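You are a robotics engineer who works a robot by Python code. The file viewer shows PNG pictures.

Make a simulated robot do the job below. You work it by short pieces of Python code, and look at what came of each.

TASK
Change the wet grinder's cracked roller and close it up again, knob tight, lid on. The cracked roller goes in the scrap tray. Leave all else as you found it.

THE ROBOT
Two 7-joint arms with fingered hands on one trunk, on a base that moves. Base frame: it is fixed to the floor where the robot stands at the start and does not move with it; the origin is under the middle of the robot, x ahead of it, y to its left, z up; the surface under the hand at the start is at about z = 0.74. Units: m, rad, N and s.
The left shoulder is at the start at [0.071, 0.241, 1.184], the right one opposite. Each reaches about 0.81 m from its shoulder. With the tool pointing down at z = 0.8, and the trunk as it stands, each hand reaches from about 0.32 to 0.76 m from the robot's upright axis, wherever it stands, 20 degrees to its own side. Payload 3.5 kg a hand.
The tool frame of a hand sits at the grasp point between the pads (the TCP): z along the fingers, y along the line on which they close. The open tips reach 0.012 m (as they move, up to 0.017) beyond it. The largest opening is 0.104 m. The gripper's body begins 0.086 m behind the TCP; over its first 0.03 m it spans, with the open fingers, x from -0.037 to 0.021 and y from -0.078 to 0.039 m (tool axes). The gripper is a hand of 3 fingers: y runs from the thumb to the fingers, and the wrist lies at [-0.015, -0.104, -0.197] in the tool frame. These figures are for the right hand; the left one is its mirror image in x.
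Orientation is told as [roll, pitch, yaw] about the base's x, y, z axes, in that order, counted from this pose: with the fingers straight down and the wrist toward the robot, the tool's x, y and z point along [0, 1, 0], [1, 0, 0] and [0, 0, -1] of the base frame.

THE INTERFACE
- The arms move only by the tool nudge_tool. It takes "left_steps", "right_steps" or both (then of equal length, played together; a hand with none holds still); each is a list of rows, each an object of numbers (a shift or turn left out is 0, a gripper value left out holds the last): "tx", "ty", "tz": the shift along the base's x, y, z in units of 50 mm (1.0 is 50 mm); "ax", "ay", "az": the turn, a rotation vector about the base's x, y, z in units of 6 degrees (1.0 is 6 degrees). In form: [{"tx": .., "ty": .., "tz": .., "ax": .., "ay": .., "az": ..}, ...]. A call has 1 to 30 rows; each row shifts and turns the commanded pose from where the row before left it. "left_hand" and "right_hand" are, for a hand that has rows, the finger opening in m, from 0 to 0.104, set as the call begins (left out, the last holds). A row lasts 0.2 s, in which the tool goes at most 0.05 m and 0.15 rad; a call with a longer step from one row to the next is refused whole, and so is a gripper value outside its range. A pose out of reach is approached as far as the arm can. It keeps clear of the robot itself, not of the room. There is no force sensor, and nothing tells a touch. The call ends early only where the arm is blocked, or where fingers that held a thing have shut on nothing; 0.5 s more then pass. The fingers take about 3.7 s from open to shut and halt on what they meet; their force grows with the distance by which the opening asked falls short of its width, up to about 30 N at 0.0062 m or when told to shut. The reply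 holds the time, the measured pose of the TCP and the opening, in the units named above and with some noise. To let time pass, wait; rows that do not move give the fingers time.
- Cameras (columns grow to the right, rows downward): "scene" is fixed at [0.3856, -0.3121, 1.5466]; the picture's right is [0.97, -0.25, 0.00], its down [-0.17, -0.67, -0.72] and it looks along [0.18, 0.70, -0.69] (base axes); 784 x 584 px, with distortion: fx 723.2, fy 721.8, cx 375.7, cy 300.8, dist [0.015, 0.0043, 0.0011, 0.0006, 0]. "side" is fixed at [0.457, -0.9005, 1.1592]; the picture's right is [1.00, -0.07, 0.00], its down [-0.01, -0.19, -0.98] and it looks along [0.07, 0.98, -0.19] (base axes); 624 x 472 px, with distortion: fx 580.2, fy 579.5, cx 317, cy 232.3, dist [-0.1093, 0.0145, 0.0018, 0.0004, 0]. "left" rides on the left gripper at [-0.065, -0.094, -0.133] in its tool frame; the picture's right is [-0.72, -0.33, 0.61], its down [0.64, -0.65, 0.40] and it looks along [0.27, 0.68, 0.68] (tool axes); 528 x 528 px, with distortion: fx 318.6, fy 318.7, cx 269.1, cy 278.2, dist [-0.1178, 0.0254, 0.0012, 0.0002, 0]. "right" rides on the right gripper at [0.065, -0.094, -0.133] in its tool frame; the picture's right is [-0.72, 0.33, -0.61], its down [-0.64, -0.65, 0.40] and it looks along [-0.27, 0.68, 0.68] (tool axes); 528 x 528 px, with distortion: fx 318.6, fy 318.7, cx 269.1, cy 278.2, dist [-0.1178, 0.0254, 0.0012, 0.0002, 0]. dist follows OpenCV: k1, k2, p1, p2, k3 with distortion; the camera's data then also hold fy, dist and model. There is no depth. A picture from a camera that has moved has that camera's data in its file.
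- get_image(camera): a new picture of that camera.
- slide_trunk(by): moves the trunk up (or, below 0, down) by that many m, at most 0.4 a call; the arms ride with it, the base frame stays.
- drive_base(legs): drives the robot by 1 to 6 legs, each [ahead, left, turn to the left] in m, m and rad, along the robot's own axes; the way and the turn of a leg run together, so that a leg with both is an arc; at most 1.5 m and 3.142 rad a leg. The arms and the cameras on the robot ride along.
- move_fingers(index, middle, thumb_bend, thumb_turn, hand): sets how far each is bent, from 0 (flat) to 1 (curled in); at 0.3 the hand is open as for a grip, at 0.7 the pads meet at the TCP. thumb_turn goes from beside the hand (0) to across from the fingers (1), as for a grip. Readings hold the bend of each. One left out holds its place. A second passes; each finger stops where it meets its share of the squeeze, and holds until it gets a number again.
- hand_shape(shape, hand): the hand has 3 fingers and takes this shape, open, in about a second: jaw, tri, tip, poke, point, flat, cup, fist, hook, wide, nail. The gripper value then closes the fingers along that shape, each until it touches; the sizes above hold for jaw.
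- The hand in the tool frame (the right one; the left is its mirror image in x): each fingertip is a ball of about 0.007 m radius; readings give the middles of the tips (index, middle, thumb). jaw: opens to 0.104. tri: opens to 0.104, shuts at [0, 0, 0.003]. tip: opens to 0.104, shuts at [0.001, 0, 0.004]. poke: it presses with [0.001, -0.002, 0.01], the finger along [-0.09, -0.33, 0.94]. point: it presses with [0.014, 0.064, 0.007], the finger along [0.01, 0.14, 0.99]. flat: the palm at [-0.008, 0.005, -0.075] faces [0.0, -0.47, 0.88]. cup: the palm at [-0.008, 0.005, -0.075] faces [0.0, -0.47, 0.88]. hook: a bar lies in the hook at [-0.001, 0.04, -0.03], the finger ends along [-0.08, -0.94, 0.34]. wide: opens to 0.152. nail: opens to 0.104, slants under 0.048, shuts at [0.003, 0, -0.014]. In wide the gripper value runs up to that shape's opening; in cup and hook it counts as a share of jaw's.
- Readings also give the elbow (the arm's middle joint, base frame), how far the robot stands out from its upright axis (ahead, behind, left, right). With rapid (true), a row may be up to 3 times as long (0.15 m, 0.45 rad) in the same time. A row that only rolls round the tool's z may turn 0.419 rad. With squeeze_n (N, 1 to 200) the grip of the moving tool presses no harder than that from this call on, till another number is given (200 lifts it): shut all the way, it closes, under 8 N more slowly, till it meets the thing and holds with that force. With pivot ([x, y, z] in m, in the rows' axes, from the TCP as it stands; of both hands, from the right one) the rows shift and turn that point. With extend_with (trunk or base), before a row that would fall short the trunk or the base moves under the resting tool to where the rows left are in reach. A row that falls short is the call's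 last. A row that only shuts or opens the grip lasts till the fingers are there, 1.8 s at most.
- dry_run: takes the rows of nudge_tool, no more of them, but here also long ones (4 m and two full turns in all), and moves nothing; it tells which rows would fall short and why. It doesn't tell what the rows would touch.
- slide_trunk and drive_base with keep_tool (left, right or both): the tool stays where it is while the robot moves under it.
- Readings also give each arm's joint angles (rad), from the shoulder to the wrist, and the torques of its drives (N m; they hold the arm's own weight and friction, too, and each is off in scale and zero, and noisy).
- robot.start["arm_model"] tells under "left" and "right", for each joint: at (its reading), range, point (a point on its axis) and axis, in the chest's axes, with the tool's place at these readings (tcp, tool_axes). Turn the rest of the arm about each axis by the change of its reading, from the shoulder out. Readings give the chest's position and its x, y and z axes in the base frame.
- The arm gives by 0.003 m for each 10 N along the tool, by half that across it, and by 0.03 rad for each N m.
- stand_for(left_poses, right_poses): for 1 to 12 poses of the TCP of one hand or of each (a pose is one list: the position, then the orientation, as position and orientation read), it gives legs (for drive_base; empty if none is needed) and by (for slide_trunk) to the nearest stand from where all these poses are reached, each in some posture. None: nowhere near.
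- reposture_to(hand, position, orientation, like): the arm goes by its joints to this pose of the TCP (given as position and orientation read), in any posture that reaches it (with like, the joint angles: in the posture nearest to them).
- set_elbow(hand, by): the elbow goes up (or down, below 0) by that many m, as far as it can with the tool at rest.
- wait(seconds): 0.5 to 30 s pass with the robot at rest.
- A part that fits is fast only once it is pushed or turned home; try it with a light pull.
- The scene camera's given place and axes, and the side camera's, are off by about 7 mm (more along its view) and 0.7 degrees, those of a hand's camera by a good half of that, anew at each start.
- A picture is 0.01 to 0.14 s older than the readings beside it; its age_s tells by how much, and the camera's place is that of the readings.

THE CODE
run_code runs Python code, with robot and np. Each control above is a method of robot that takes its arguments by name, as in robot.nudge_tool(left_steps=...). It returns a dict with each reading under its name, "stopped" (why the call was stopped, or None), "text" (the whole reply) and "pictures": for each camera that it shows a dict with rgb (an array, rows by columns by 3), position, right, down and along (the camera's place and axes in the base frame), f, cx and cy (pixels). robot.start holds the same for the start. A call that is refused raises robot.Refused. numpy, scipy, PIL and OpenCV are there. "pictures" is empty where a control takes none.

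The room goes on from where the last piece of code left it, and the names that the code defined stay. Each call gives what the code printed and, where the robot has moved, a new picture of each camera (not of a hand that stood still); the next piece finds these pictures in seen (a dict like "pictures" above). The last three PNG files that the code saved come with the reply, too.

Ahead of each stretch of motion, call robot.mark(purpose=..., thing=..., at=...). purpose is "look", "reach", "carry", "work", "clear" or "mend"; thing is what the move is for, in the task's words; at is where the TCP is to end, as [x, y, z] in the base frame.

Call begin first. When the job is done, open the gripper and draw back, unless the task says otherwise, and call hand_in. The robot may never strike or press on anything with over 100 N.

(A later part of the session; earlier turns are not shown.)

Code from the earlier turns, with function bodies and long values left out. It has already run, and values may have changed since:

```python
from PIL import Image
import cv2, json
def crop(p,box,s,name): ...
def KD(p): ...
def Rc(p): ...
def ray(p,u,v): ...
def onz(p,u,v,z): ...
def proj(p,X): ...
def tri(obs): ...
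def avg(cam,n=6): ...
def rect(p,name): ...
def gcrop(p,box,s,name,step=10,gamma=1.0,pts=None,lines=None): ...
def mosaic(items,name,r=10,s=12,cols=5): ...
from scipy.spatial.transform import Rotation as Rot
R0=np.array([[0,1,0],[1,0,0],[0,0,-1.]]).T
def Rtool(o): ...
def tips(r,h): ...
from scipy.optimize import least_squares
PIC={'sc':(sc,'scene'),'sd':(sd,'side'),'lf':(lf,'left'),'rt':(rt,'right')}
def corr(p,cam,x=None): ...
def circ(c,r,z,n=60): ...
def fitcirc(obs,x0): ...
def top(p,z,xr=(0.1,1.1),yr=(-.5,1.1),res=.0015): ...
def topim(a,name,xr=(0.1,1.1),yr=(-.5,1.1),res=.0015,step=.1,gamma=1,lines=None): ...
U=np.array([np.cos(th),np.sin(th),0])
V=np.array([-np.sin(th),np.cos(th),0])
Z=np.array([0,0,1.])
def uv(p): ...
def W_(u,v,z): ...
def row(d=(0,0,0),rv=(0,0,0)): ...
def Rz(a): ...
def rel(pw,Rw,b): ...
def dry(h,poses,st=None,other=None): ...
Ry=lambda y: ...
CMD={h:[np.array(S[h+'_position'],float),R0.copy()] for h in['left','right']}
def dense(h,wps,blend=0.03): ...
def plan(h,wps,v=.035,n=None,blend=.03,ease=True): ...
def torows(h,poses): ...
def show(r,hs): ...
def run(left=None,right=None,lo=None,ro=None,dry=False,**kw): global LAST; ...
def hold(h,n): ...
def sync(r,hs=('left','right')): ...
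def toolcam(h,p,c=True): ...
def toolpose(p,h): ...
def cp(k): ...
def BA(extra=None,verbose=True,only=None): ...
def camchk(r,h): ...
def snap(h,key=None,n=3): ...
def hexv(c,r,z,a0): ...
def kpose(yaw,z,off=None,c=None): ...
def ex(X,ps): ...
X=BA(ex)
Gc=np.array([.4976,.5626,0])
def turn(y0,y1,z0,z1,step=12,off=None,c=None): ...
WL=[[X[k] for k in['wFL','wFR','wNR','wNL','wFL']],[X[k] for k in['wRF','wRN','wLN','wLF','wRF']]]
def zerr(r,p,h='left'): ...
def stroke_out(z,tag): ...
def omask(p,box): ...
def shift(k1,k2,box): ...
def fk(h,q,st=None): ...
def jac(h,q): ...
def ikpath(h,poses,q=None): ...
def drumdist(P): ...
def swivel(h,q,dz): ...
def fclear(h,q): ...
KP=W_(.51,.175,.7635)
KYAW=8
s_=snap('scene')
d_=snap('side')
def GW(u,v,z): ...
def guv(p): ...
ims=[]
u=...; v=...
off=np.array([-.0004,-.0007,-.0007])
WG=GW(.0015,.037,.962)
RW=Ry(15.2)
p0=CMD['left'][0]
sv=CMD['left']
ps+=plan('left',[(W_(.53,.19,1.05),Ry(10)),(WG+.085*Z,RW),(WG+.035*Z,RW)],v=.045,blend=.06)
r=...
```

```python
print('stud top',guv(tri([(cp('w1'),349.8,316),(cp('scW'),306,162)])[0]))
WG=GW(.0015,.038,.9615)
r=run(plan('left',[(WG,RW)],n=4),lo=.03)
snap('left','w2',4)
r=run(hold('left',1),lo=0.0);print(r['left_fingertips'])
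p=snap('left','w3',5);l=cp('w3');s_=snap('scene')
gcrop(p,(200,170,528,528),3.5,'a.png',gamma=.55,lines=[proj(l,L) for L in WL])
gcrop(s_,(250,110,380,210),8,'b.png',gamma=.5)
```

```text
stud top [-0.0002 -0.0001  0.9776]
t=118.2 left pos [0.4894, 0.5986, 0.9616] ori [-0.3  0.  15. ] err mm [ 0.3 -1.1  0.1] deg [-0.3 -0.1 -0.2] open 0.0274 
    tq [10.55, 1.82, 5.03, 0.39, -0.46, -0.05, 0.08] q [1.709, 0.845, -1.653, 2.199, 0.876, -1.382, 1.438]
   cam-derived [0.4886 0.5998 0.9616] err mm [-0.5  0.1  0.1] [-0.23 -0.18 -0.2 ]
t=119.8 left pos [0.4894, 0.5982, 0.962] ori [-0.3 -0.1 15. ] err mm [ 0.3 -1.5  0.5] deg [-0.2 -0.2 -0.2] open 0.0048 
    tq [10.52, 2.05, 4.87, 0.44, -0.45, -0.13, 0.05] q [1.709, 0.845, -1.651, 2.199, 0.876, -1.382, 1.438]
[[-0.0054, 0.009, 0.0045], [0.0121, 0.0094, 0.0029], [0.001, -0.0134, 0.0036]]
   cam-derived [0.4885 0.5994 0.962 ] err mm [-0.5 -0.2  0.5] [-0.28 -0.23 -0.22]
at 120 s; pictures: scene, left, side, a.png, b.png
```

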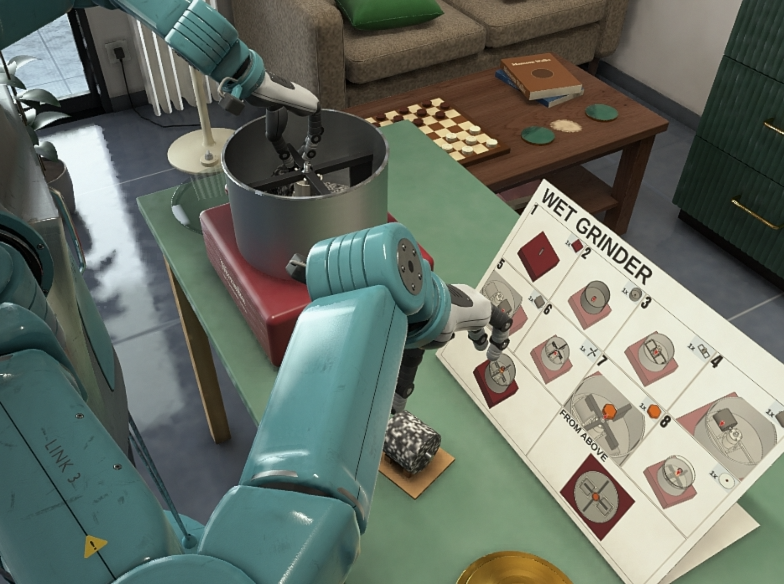

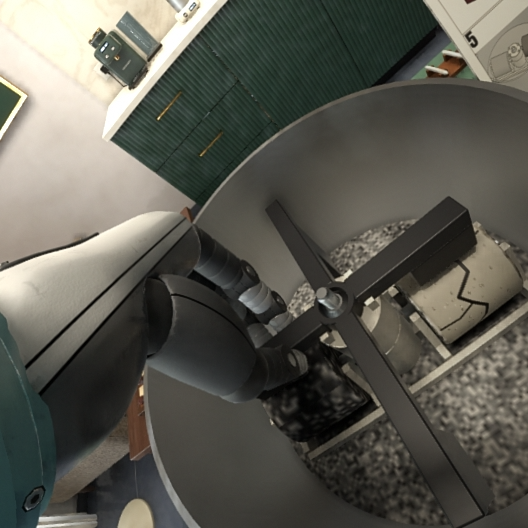

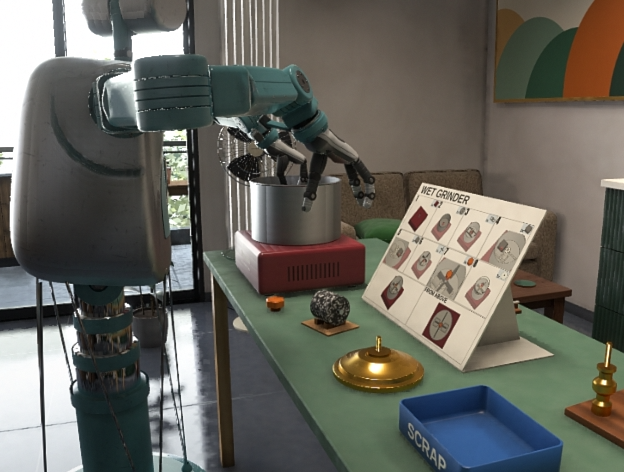

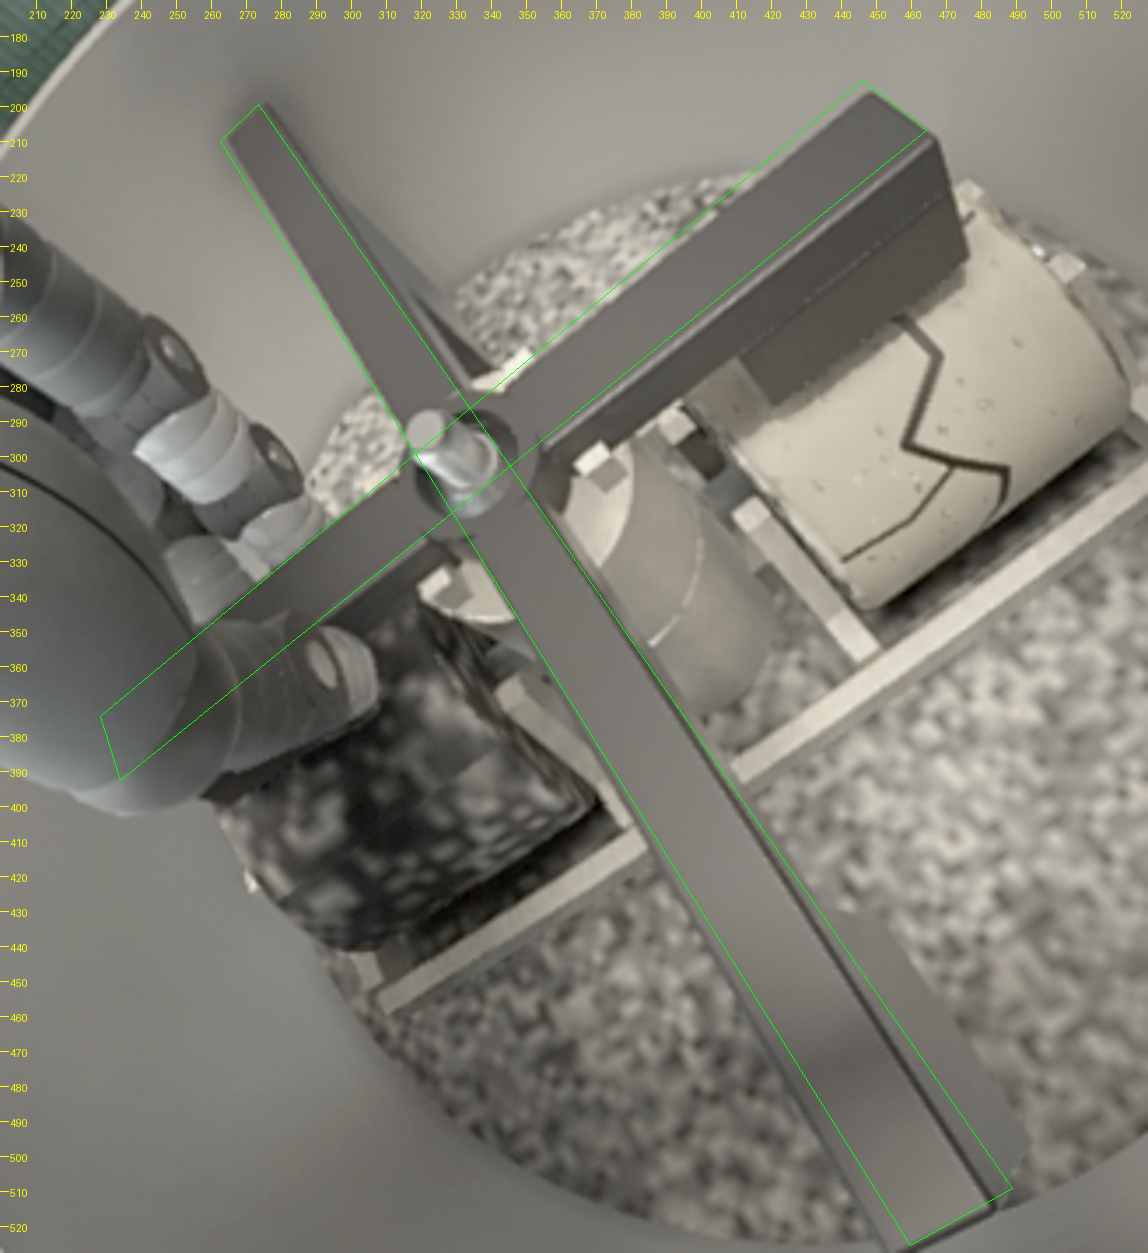

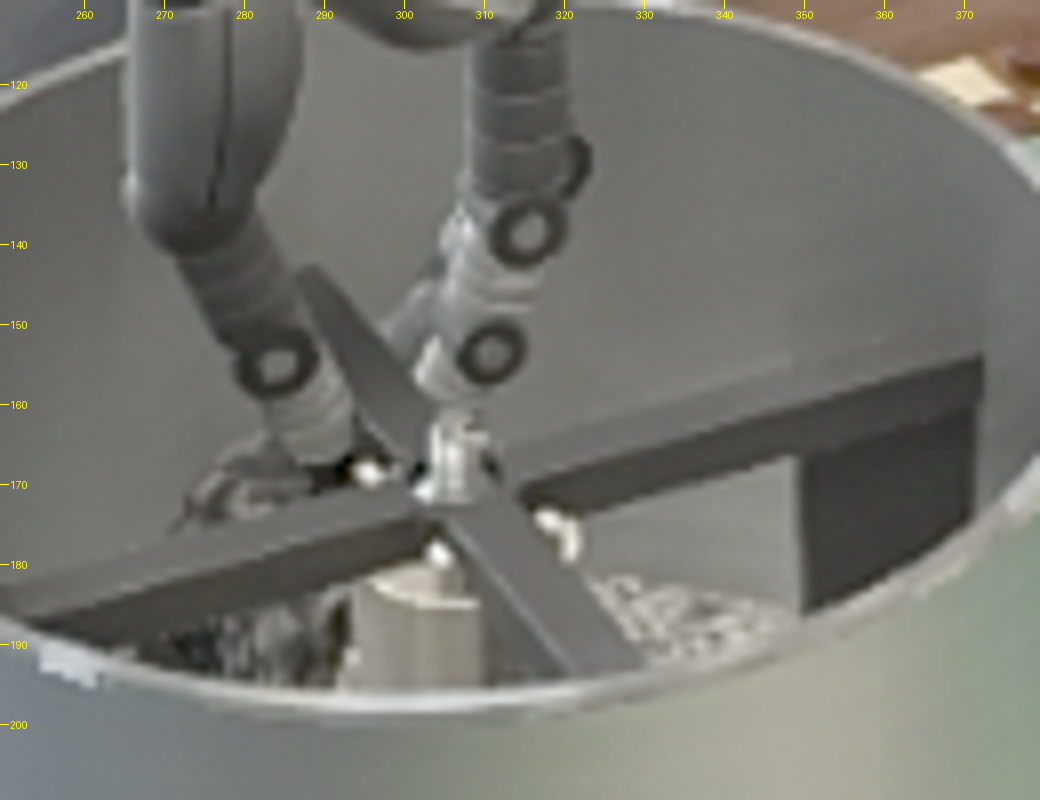

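```python
print('blade bottom',guv(tri([(cp('lf8'),422,279),(cp('lf11'),505,371)])[0]),guv(tri([(cp('lf8'),407,313.5),(cp('lf11'),451,375.5)])[0]))
WH=W_(.60,.74,1.09)
robot.mark(purpose='carry',thing='wiper',at=WH.tolist())
r=run([(WG+z*Z,RW) for z in(.003,.009,.017,.027,.035)]);print(r['left_fingertips'])
p=snap('left','w4',4);l=cp('w4');s_=snap('scene')
gcrop(p,(200,170,528,528),3.5,'a.png',gamma=.55,lines=[proj(l,np.array(L)+.035*Z) for L in WL])
gcrop(s_,(230,90,390,210),7,'b.png',gamma=.5,lines=[proj(cp('sc'),np.array(L)+.035*Z) for L in WL])
```

```text
blade bottom [-0.1022  0.0037  0.886 ] [-0.0692  0.0024  0.8821]
t=121.2 left pos [0.4896, 0.5998, 0.9965] ori [-0.2 -0.1 15. ] err mm [0.5 0.1 0. ] deg [-0.2 -0.2 -0.2] open 0.0044 
    tq [11.77, 0.85, 5.53, -0.69, -0.45, -0.07, 0.07] q [1.768, 0.848, -1.593, 2.204, 0.974, -1.429, 1.401]
[[-0.0054, 0.009, 0.0045], [0.0121, 0.0094, 0.0029], [0.001, -0.0134, 0.0036]]
   cam-derived [0.4884 0.599  0.9961] err mm [-0.7 -0.6 -0.4] [-0.27 -0.12 -0.09]
at 121 s; pictures: scene, left, side, a.png, b.png
```

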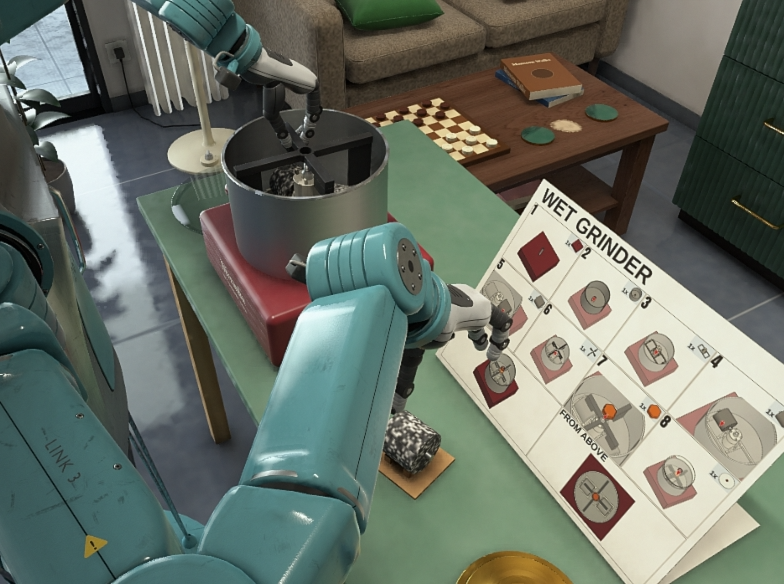

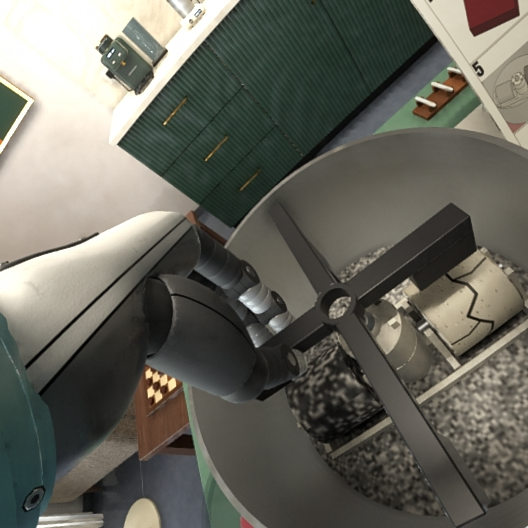

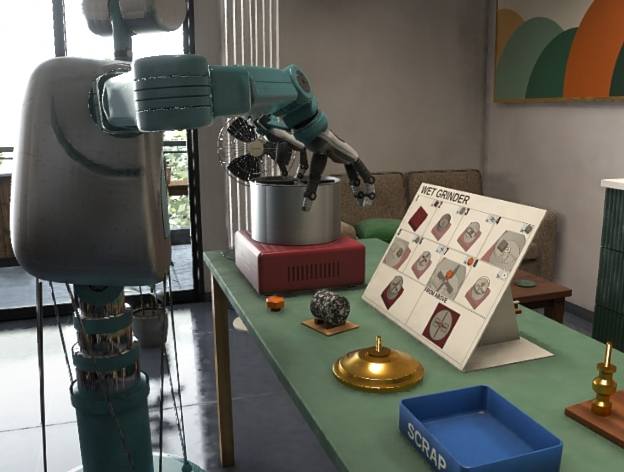

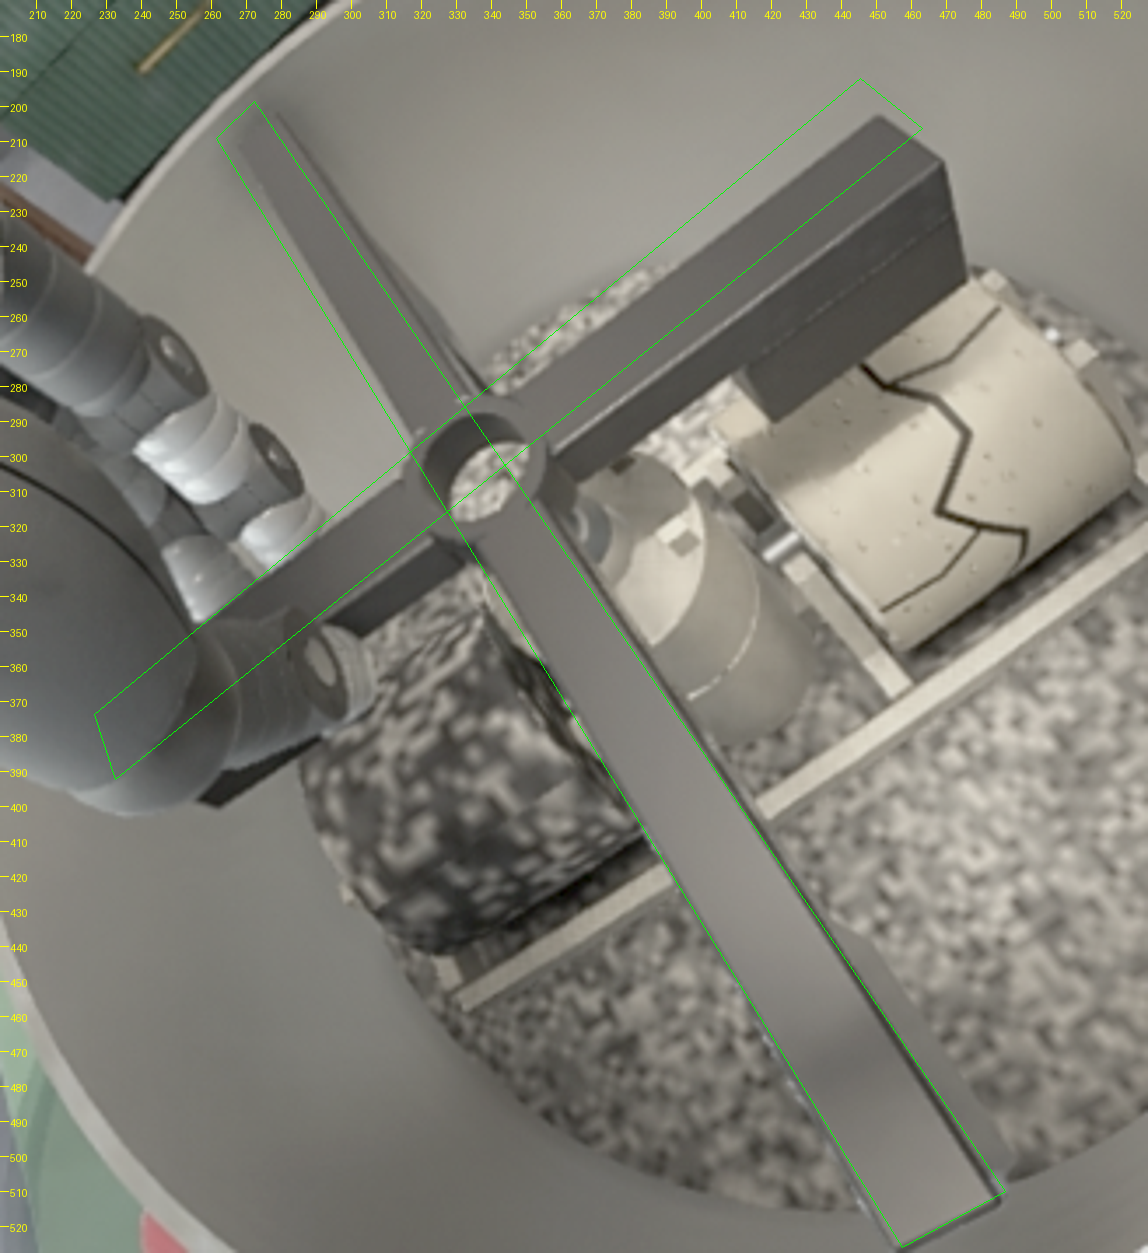

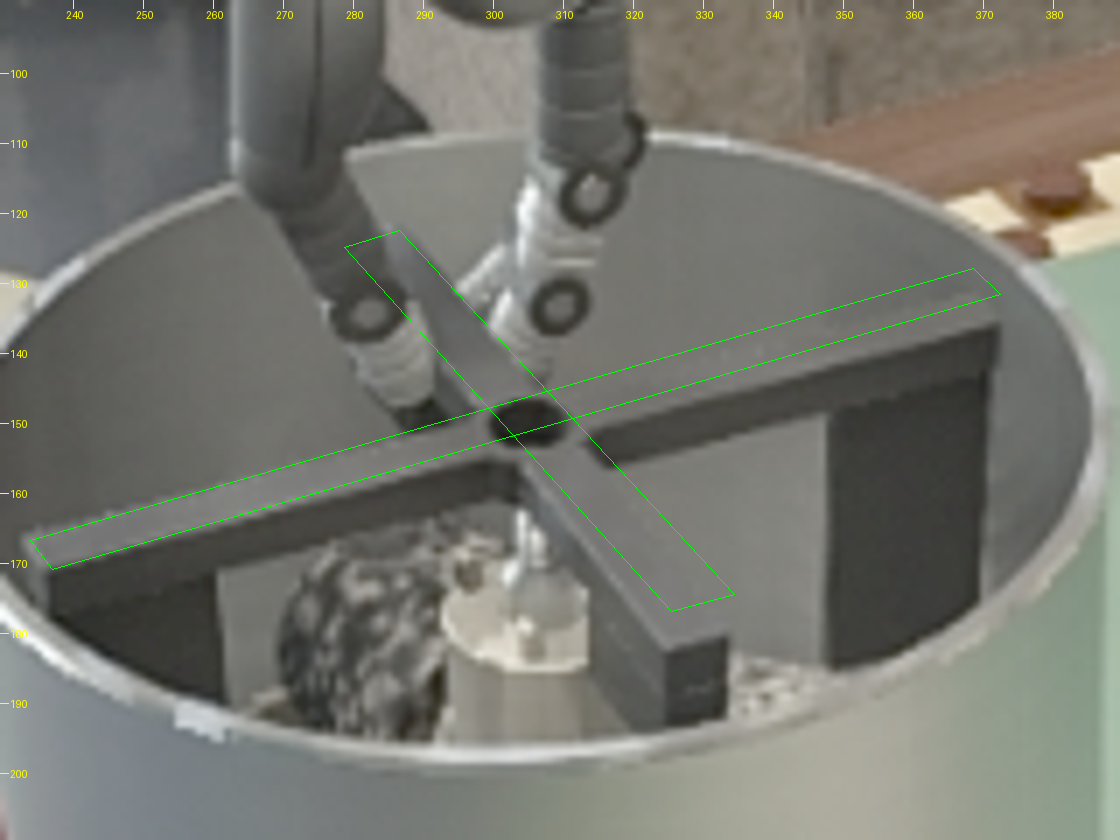

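```python
WM={'wFL':(.1033,.0056,0),'wFR':(.1033,-.0056,0),'wNR':(-.1033,-.0056,0),'wNL':(-.1033,.0056,0),'wRF':(.0063,-.0773,0),'wRN':(-.0063,-.0773,0),'wLN':(-.0063,.0773,0),'wLF':(.0063,.0773,0),'C':(0,0,0)}
RT=Rz(15.2)
def fitw(obs,c0):
    def f(x):
        R=RT@Rot.from_rotvec(x[3:]).as_matrix()
        return np.concatenate([proj(p,x[:3]+R@np.array(WM[k]))[0]-q for p,d in obs for k,q in d.items()])
    s=least_squares(f,np.r_[c0,0,0,0],x_scale=.01);print('wiper centre',guv(s.x[:3]),'rot about u,v,z',np.degrees(s.x[3:]).round(2),'res',np.abs(s.fun).max().round(2));return s.x
xw=fitw([(cp('w4'),dict(wRF=(450.3,202.3),wRN=(469,215.5),wNR=(483.3,511.5),wNL=(455.5,527),wFR=(277.5,201),C=(337.5,303))),(cp('sc'),dict(wFR=(372.2,135.7),wRN=(324.3,182.5),wRF=(333.3,180),C=(304.8,149.8)))],GW(0,0,1))
print(guv(tri([(cp('lf3'),427,362),(cp('lf11'),357.5,298),(cp('w1'),467,317.5)])[0]))
ims=[]
for k in['w1','w4','lf16','s6b','lf12','lf22']:
    l=cp(k);u,v=proj(l,GW(0,-.062,.905))[0].astype(int)
    gcrop(l,(u-65,v-70,u+65,v+70),4,'/tmp/t.bmp',gamma=.5);ims.append(np.array(Image.open('/tmp/t.bmp')))
Image.fromarray(np.vstack([np.hstack(ims[:3]),np.hstack(ims[3:])])).save('a.png')
```

```text
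wiper centre [-0.0002 -0.0002  0.9948] rot about u,v,z [ 2.22  0.24 -0.99] res 1.71
[-0.0201 -0.0518  0.9185]
at 121 s; pictures: a.png
```

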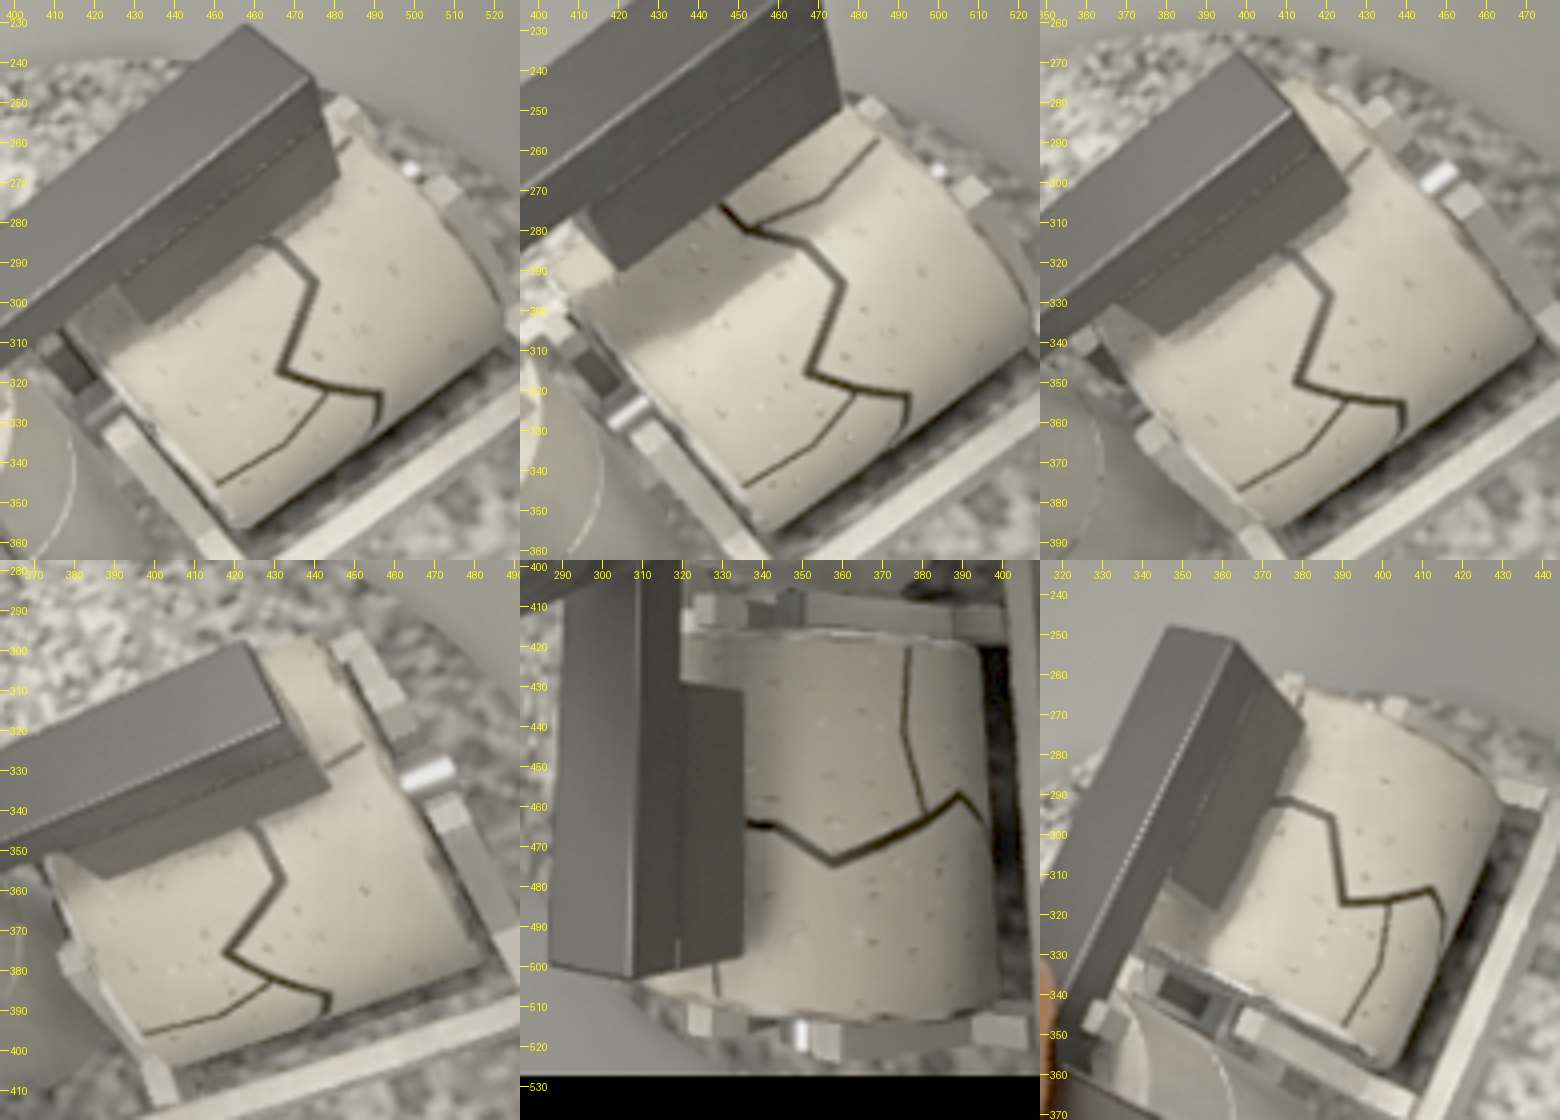

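```python
def T_(d):
    X_,e=tri([(cp(k),*q) for k,q in d.items()]);return guv(X_),max(e)
print('rail NR',T_(dict(lf3=(495.7,357),lf2=(495.5,368.5),lf22=(441.3,289),lf11=(392,267))))
print('rail NL',T_(dict(lf8=(506.5,394.5),lf3=(311.5,477.5))))
print('post out near',T_(dict(lf3=(463,319.8),lf16=(454.7,304.8),s6b=(474,341.5),w4=(508,270),lf12=(325.5,514.3))))
print('post out far',T_(dict(lf3=(443.7,298.5),lf16=(434,282),lf12=(355.5,519.5))))
print('post in near',T_(dict(lf3=(392,372),lf16=(376.5,364),s6b=(379.5,378),lf22=(365.5,346),w4=(426.5,332),lf12=(325,411))))
print('crack a',T_(dict(lf3=(413,385),lf16=(398.5,377),s6b=(397,396),lf22=(390.5,348),w4=(450.5,344))))
print('crack b',T_(dict(lf3=(449.5,366),lf16=(439.5,355),s6b=(443.5,386),lf22=(412.5,313.5),w4=(492.5,321.3))))
print('crack c',T_(dict(lf3=(434.5,343),lf16=(421.5,328.5),s6b=(432,357.5),lf22=(387.5,296),w4=(476,293.5))))
print('crack d',T_(dict(lf3=(443.3,310.3),lf16=(431,292),s6b=(452.5,323.5),lf12=(329,507.5),w4=(485,257.5))))
def cyl(c,a,r,L):
    a=a/np.linalg.norm(a);e1=np.cross(a,[.01,.02,1]);e1/=np.linalg.norm(e1);e2=np.cross(a,e1);t=np.linspace(0,2*np.pi,61)[:,None]
    return [c+s*L/2*a+r*(np.cos(t)*e1+np.sin(t)*e2) for s in(-1,1)]
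def sil(p,c,a,r,L):
    P=proj(p,np.vstack(cyl(c,a,r,L))).astype(np.float32);h=cv2.convexHull(P)[:,0];return np.vstack([h,h[:1]])
def drawroller(keys,c,a,r,L,name,pin=(.0045,.075),w=70,s=3.7,gamma=.5):
    ims=[]
    for k in keys:
        l=cp(k);u,v=proj(l,c)[0].astype(int);ww=int(np.ptp(sil(l,c,a,r,L),axis=0).max()*.7)
        gcrop(l,(u-ww,v-ww,u+ww,v+ww),260.01/ww,'/tmp/t.bmp',gamma=gamma,lines=[sil(l,c,a,r,L)]+[proj(l,q) for q in cyl(c,a,*pin)]);ims.append(np.array(Image.open('/tmp/t.bmp')))
    while len(ims)%3: ims.append(ims[0]*0)
    Image.fromarray(np.vstack([np.hstack(ims[i:i+3]) for i in range(0,len(ims),3)])).save(name)
drawroller(['lf3','w4','lf16','s6b','lf12','lf22'],GW(0,-.0595,.898),V,.029,.059,'a.png')
# spare roller
print(X['c1'],X['c2'],X['c3'],X['c4']);cs=np.mean([X[k] for k in['c1','c2','c3','c4']],0);ax=(X['c1']-X['c2']+X['c4']-X['c3']);ax/=np.linalg.norm(ax);print(cs,np.degrees(np.arctan2(ax[1],ax[0])))
cs[2]=.777
drawroller(['sc','sd','rt2','k1','k2','k3'],cs,ax,.029,.059,'b.png',gamma=.8)
```

```text
rail NR (array([-0.0363, -0.0911,  0.8846]), 0.0047)
rail NL (array([-0.0373,  0.0925,  0.8797]), 0.0002)
post out near (array([-0.0103, -0.0903,  0.9142]), 0.0012)
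post out far (array([ 0.0109, -0.0904,  0.9149]), 0.0016)
post in near (array([-0.0104, -0.026 ,  0.9156]), 0.0015)
crack a (array([-0.0249, -0.0327,  0.9106]), 0.002)
crack b (array([-0.0276, -0.062 ,  0.9066]), 0.0019)
crack c (array([-0.0134, -0.0644,  0.9242]), 0.0023)
crack d (array([-0.0003, -0.0837,  0.9281]), 0.002)
[0.4949 0.2203 0.7434] [0.5441 0.1457 0.7435] [0.6106 0.1889 0.7434] [0.5618 0.2643 0.7433]
[0.5528 0.2048 0.7434] 123.15751090571322
at 121 s; pictures: a.png, b.png
```

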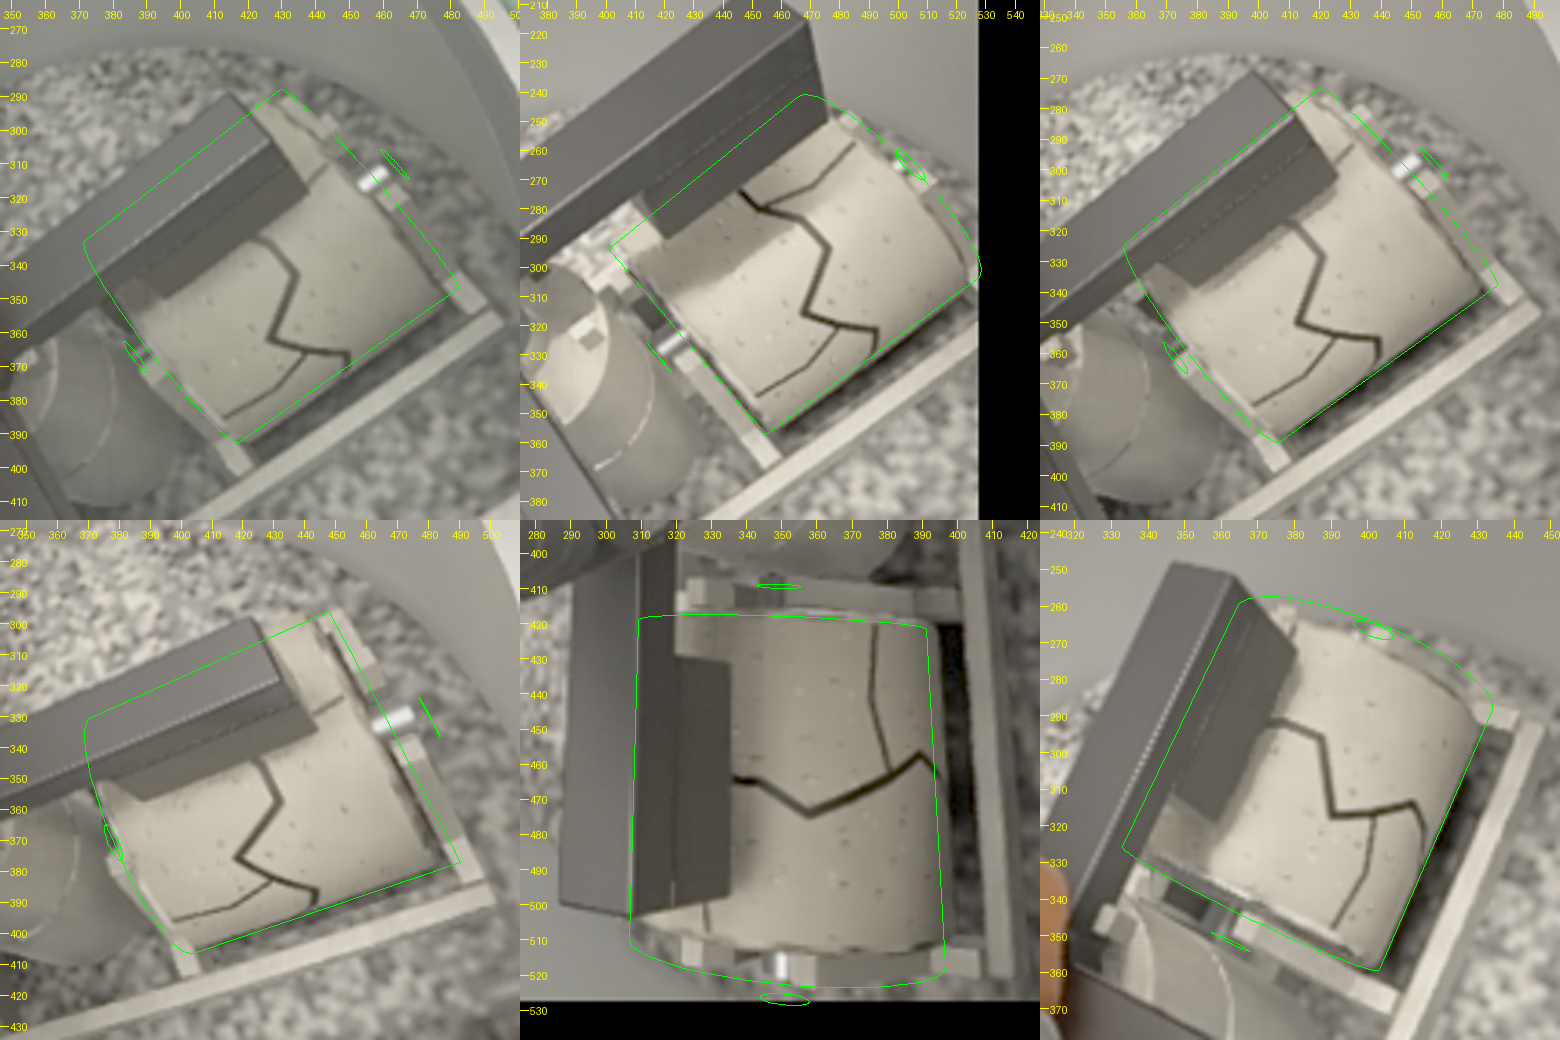

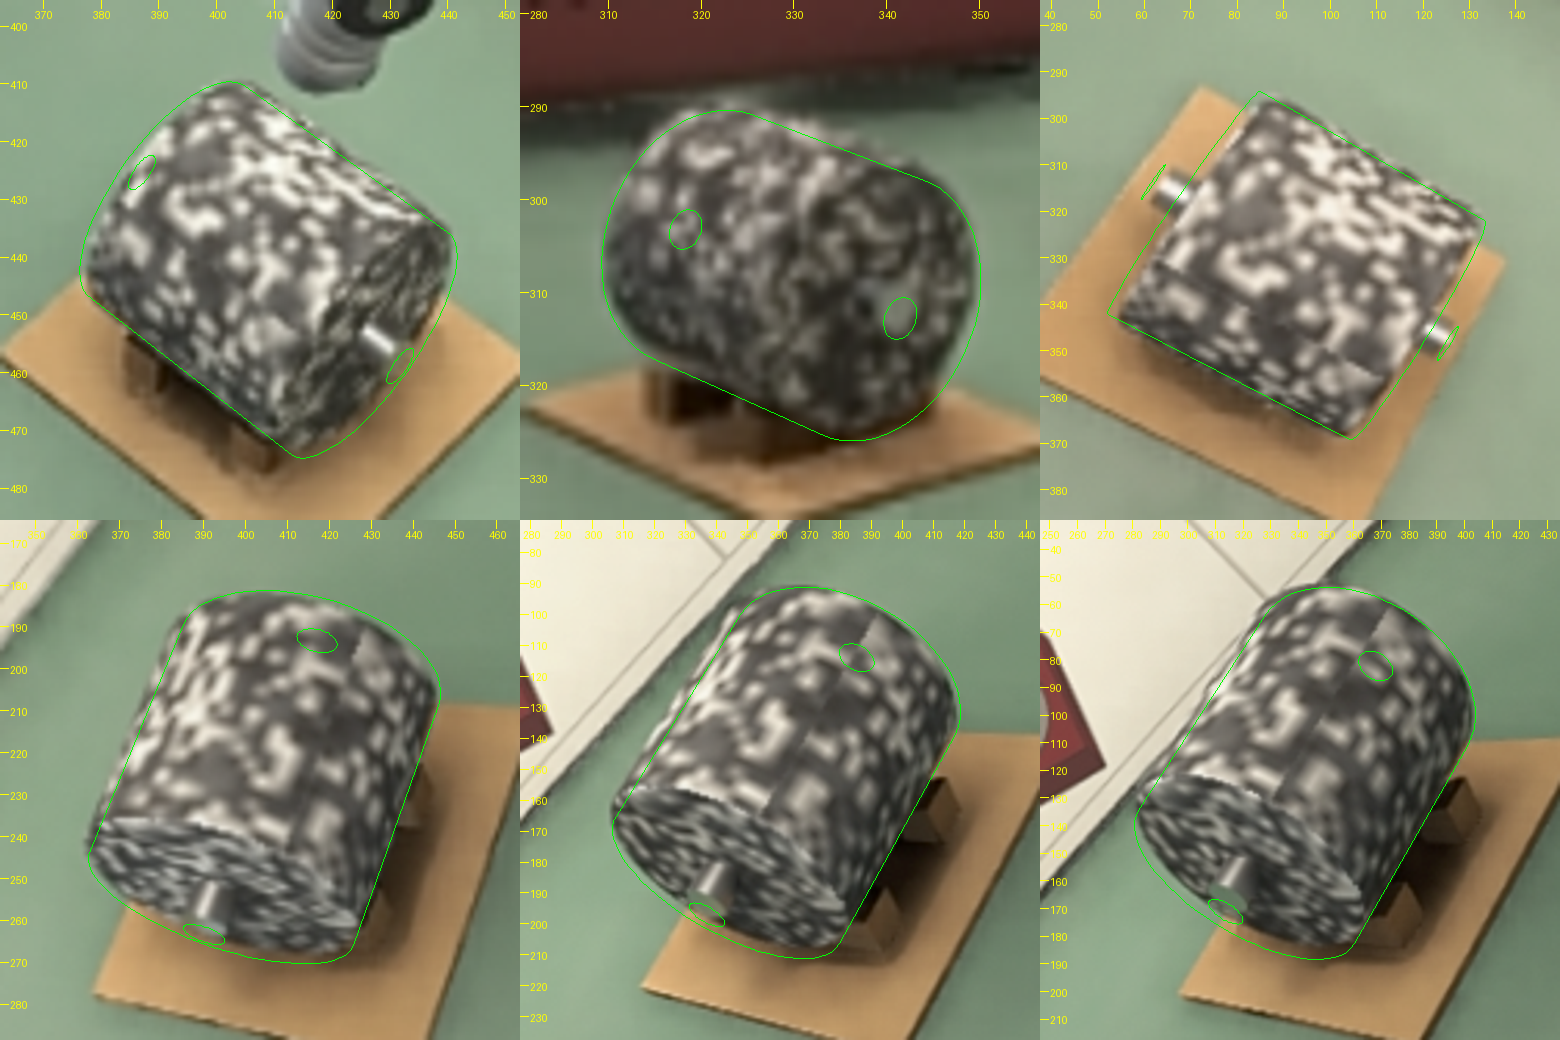

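```python
RC=GW(0,-.058,.8985);RR,RL=.0292,.0555
def rpose(c,yaw,lean=3,off=(-.0015,-.002,0)):
    R=Rz(yaw)@Rot.from_euler('x',-lean,degrees=True).as_matrix()@R0
    return (c-R@np.array(off),R)
RG=rpose(RC,15.2);print(guv(RG[0]+RG[1]@np.array([-.015,-.104,-.197])))
WH=W_(.62,.72,1.095)
pl=plan('left',[(WG+.141*Z,RW),(WH,RW)],n=15,blend=.022)
pr=plan('right',[(W_(.60,.2,1.05),Ry(20)),(RG[0]+.148*Z,RG[1])],n=15)
print(np.array([guv(q[0]) for q in pl]))
run(pl,pr+[(RG[0]+z*Z,RG[1]) for z in(.1,.05,0)],dry=True)
```

```text
[-0.102  -0.0612  1.0959]
[[ 0.0015  0.038   1.0065]
 [ 0.0015  0.038   1.0266]
 [ 0.0015  0.038   1.0553]
 [ 0.0015  0.0381  1.0839]
 [ 0.0011  0.0498  1.1006]
 [ 0.0002  0.0768  1.1014]
 [-0.0008  0.1055  1.1006]
 [-0.0018  0.1342  1.0998]
 [-0.0028  0.1628  1.099 ]
 [-0.0037  0.1915  1.0982]
 [-0.0047  0.2201  1.0974]
 [-0.0057  0.2488  1.0966]
 [-0.0067  0.2775  1.0958]
 [-0.0074  0.2975  1.0953]
 [-0.0077  0.3075  1.095 ]]
18 rows: ['every row is in reach']
at 121 s; pictures: scene, side
```

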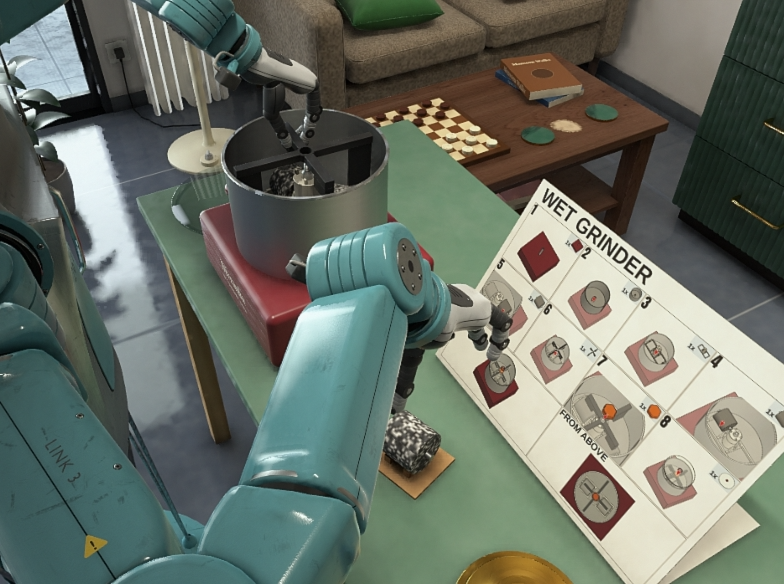

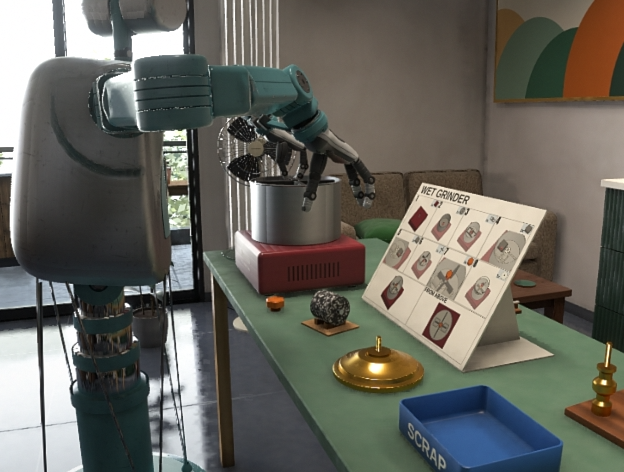

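```python
r=run(pl,pr,ro=.078)
p=snap('left','w5',4);q=snap('right','r1',5);s_=snap('scene');PIC['scR']=(s_,'scene')
print('wiper shift in hand',shift('w4','w5',(440,195,475,235)))
l=cp('r1')
POSTS=[GW(u,v,.915) for u in(-.0106,.0106) for v in(-.0903,-.026,.026,.0903)]
gcrop(q,(0,190,330,528),4,'a.png',gamma=.55,lines=[sil(l,RC,V,RR,RL),proj(l,circ(Gc,.1107,.9987))],pts=proj(l,POSTS+[GW(0,0,.9776)]))
```

```text
t=124.6 left pos [0.4094, 0.8577, 1.0954] ori [ 0.1 -0.2 15.4] err mm [-0.1  0.3  0.4] deg [ 0.1 -0.2  0.2] open 0.0044 
    tq [6.8, -0.57, 5.3, -0.52, -0.19, 0.43, 0.05] q [1.85, 1.489, -1.347, 1.916, 1.429, -1.314, 0.443]
t=124.6 right pos [0.5157, 0.5088, 1.0454] ori [-2.9  0.2 15.5] err mm [ 1.4  0.2 -1. ] deg [0.  0.2 0.3] open 0.0772 
    tq [12.96, 0.34, 5.95, -0.19, -0.68, -0.02, 0.06] q [1.868, 0.007, -1.531, 1.628, -2.056, 1.669, -1.58]
   cam-derived [0.4097 0.8578 1.0951] err mm [0.2 0.4 0.1] [ 0.04 -0.13  0.22]
   cam-derived [0.5148 0.5081 1.0453] err mm [ 0.5 -0.5 -1.2] [-0.08  0.31  0.23]
wiper shift in hand [0.3455 0.2004]
at 125 s; pictures: scene, right, left, side, a.png
```

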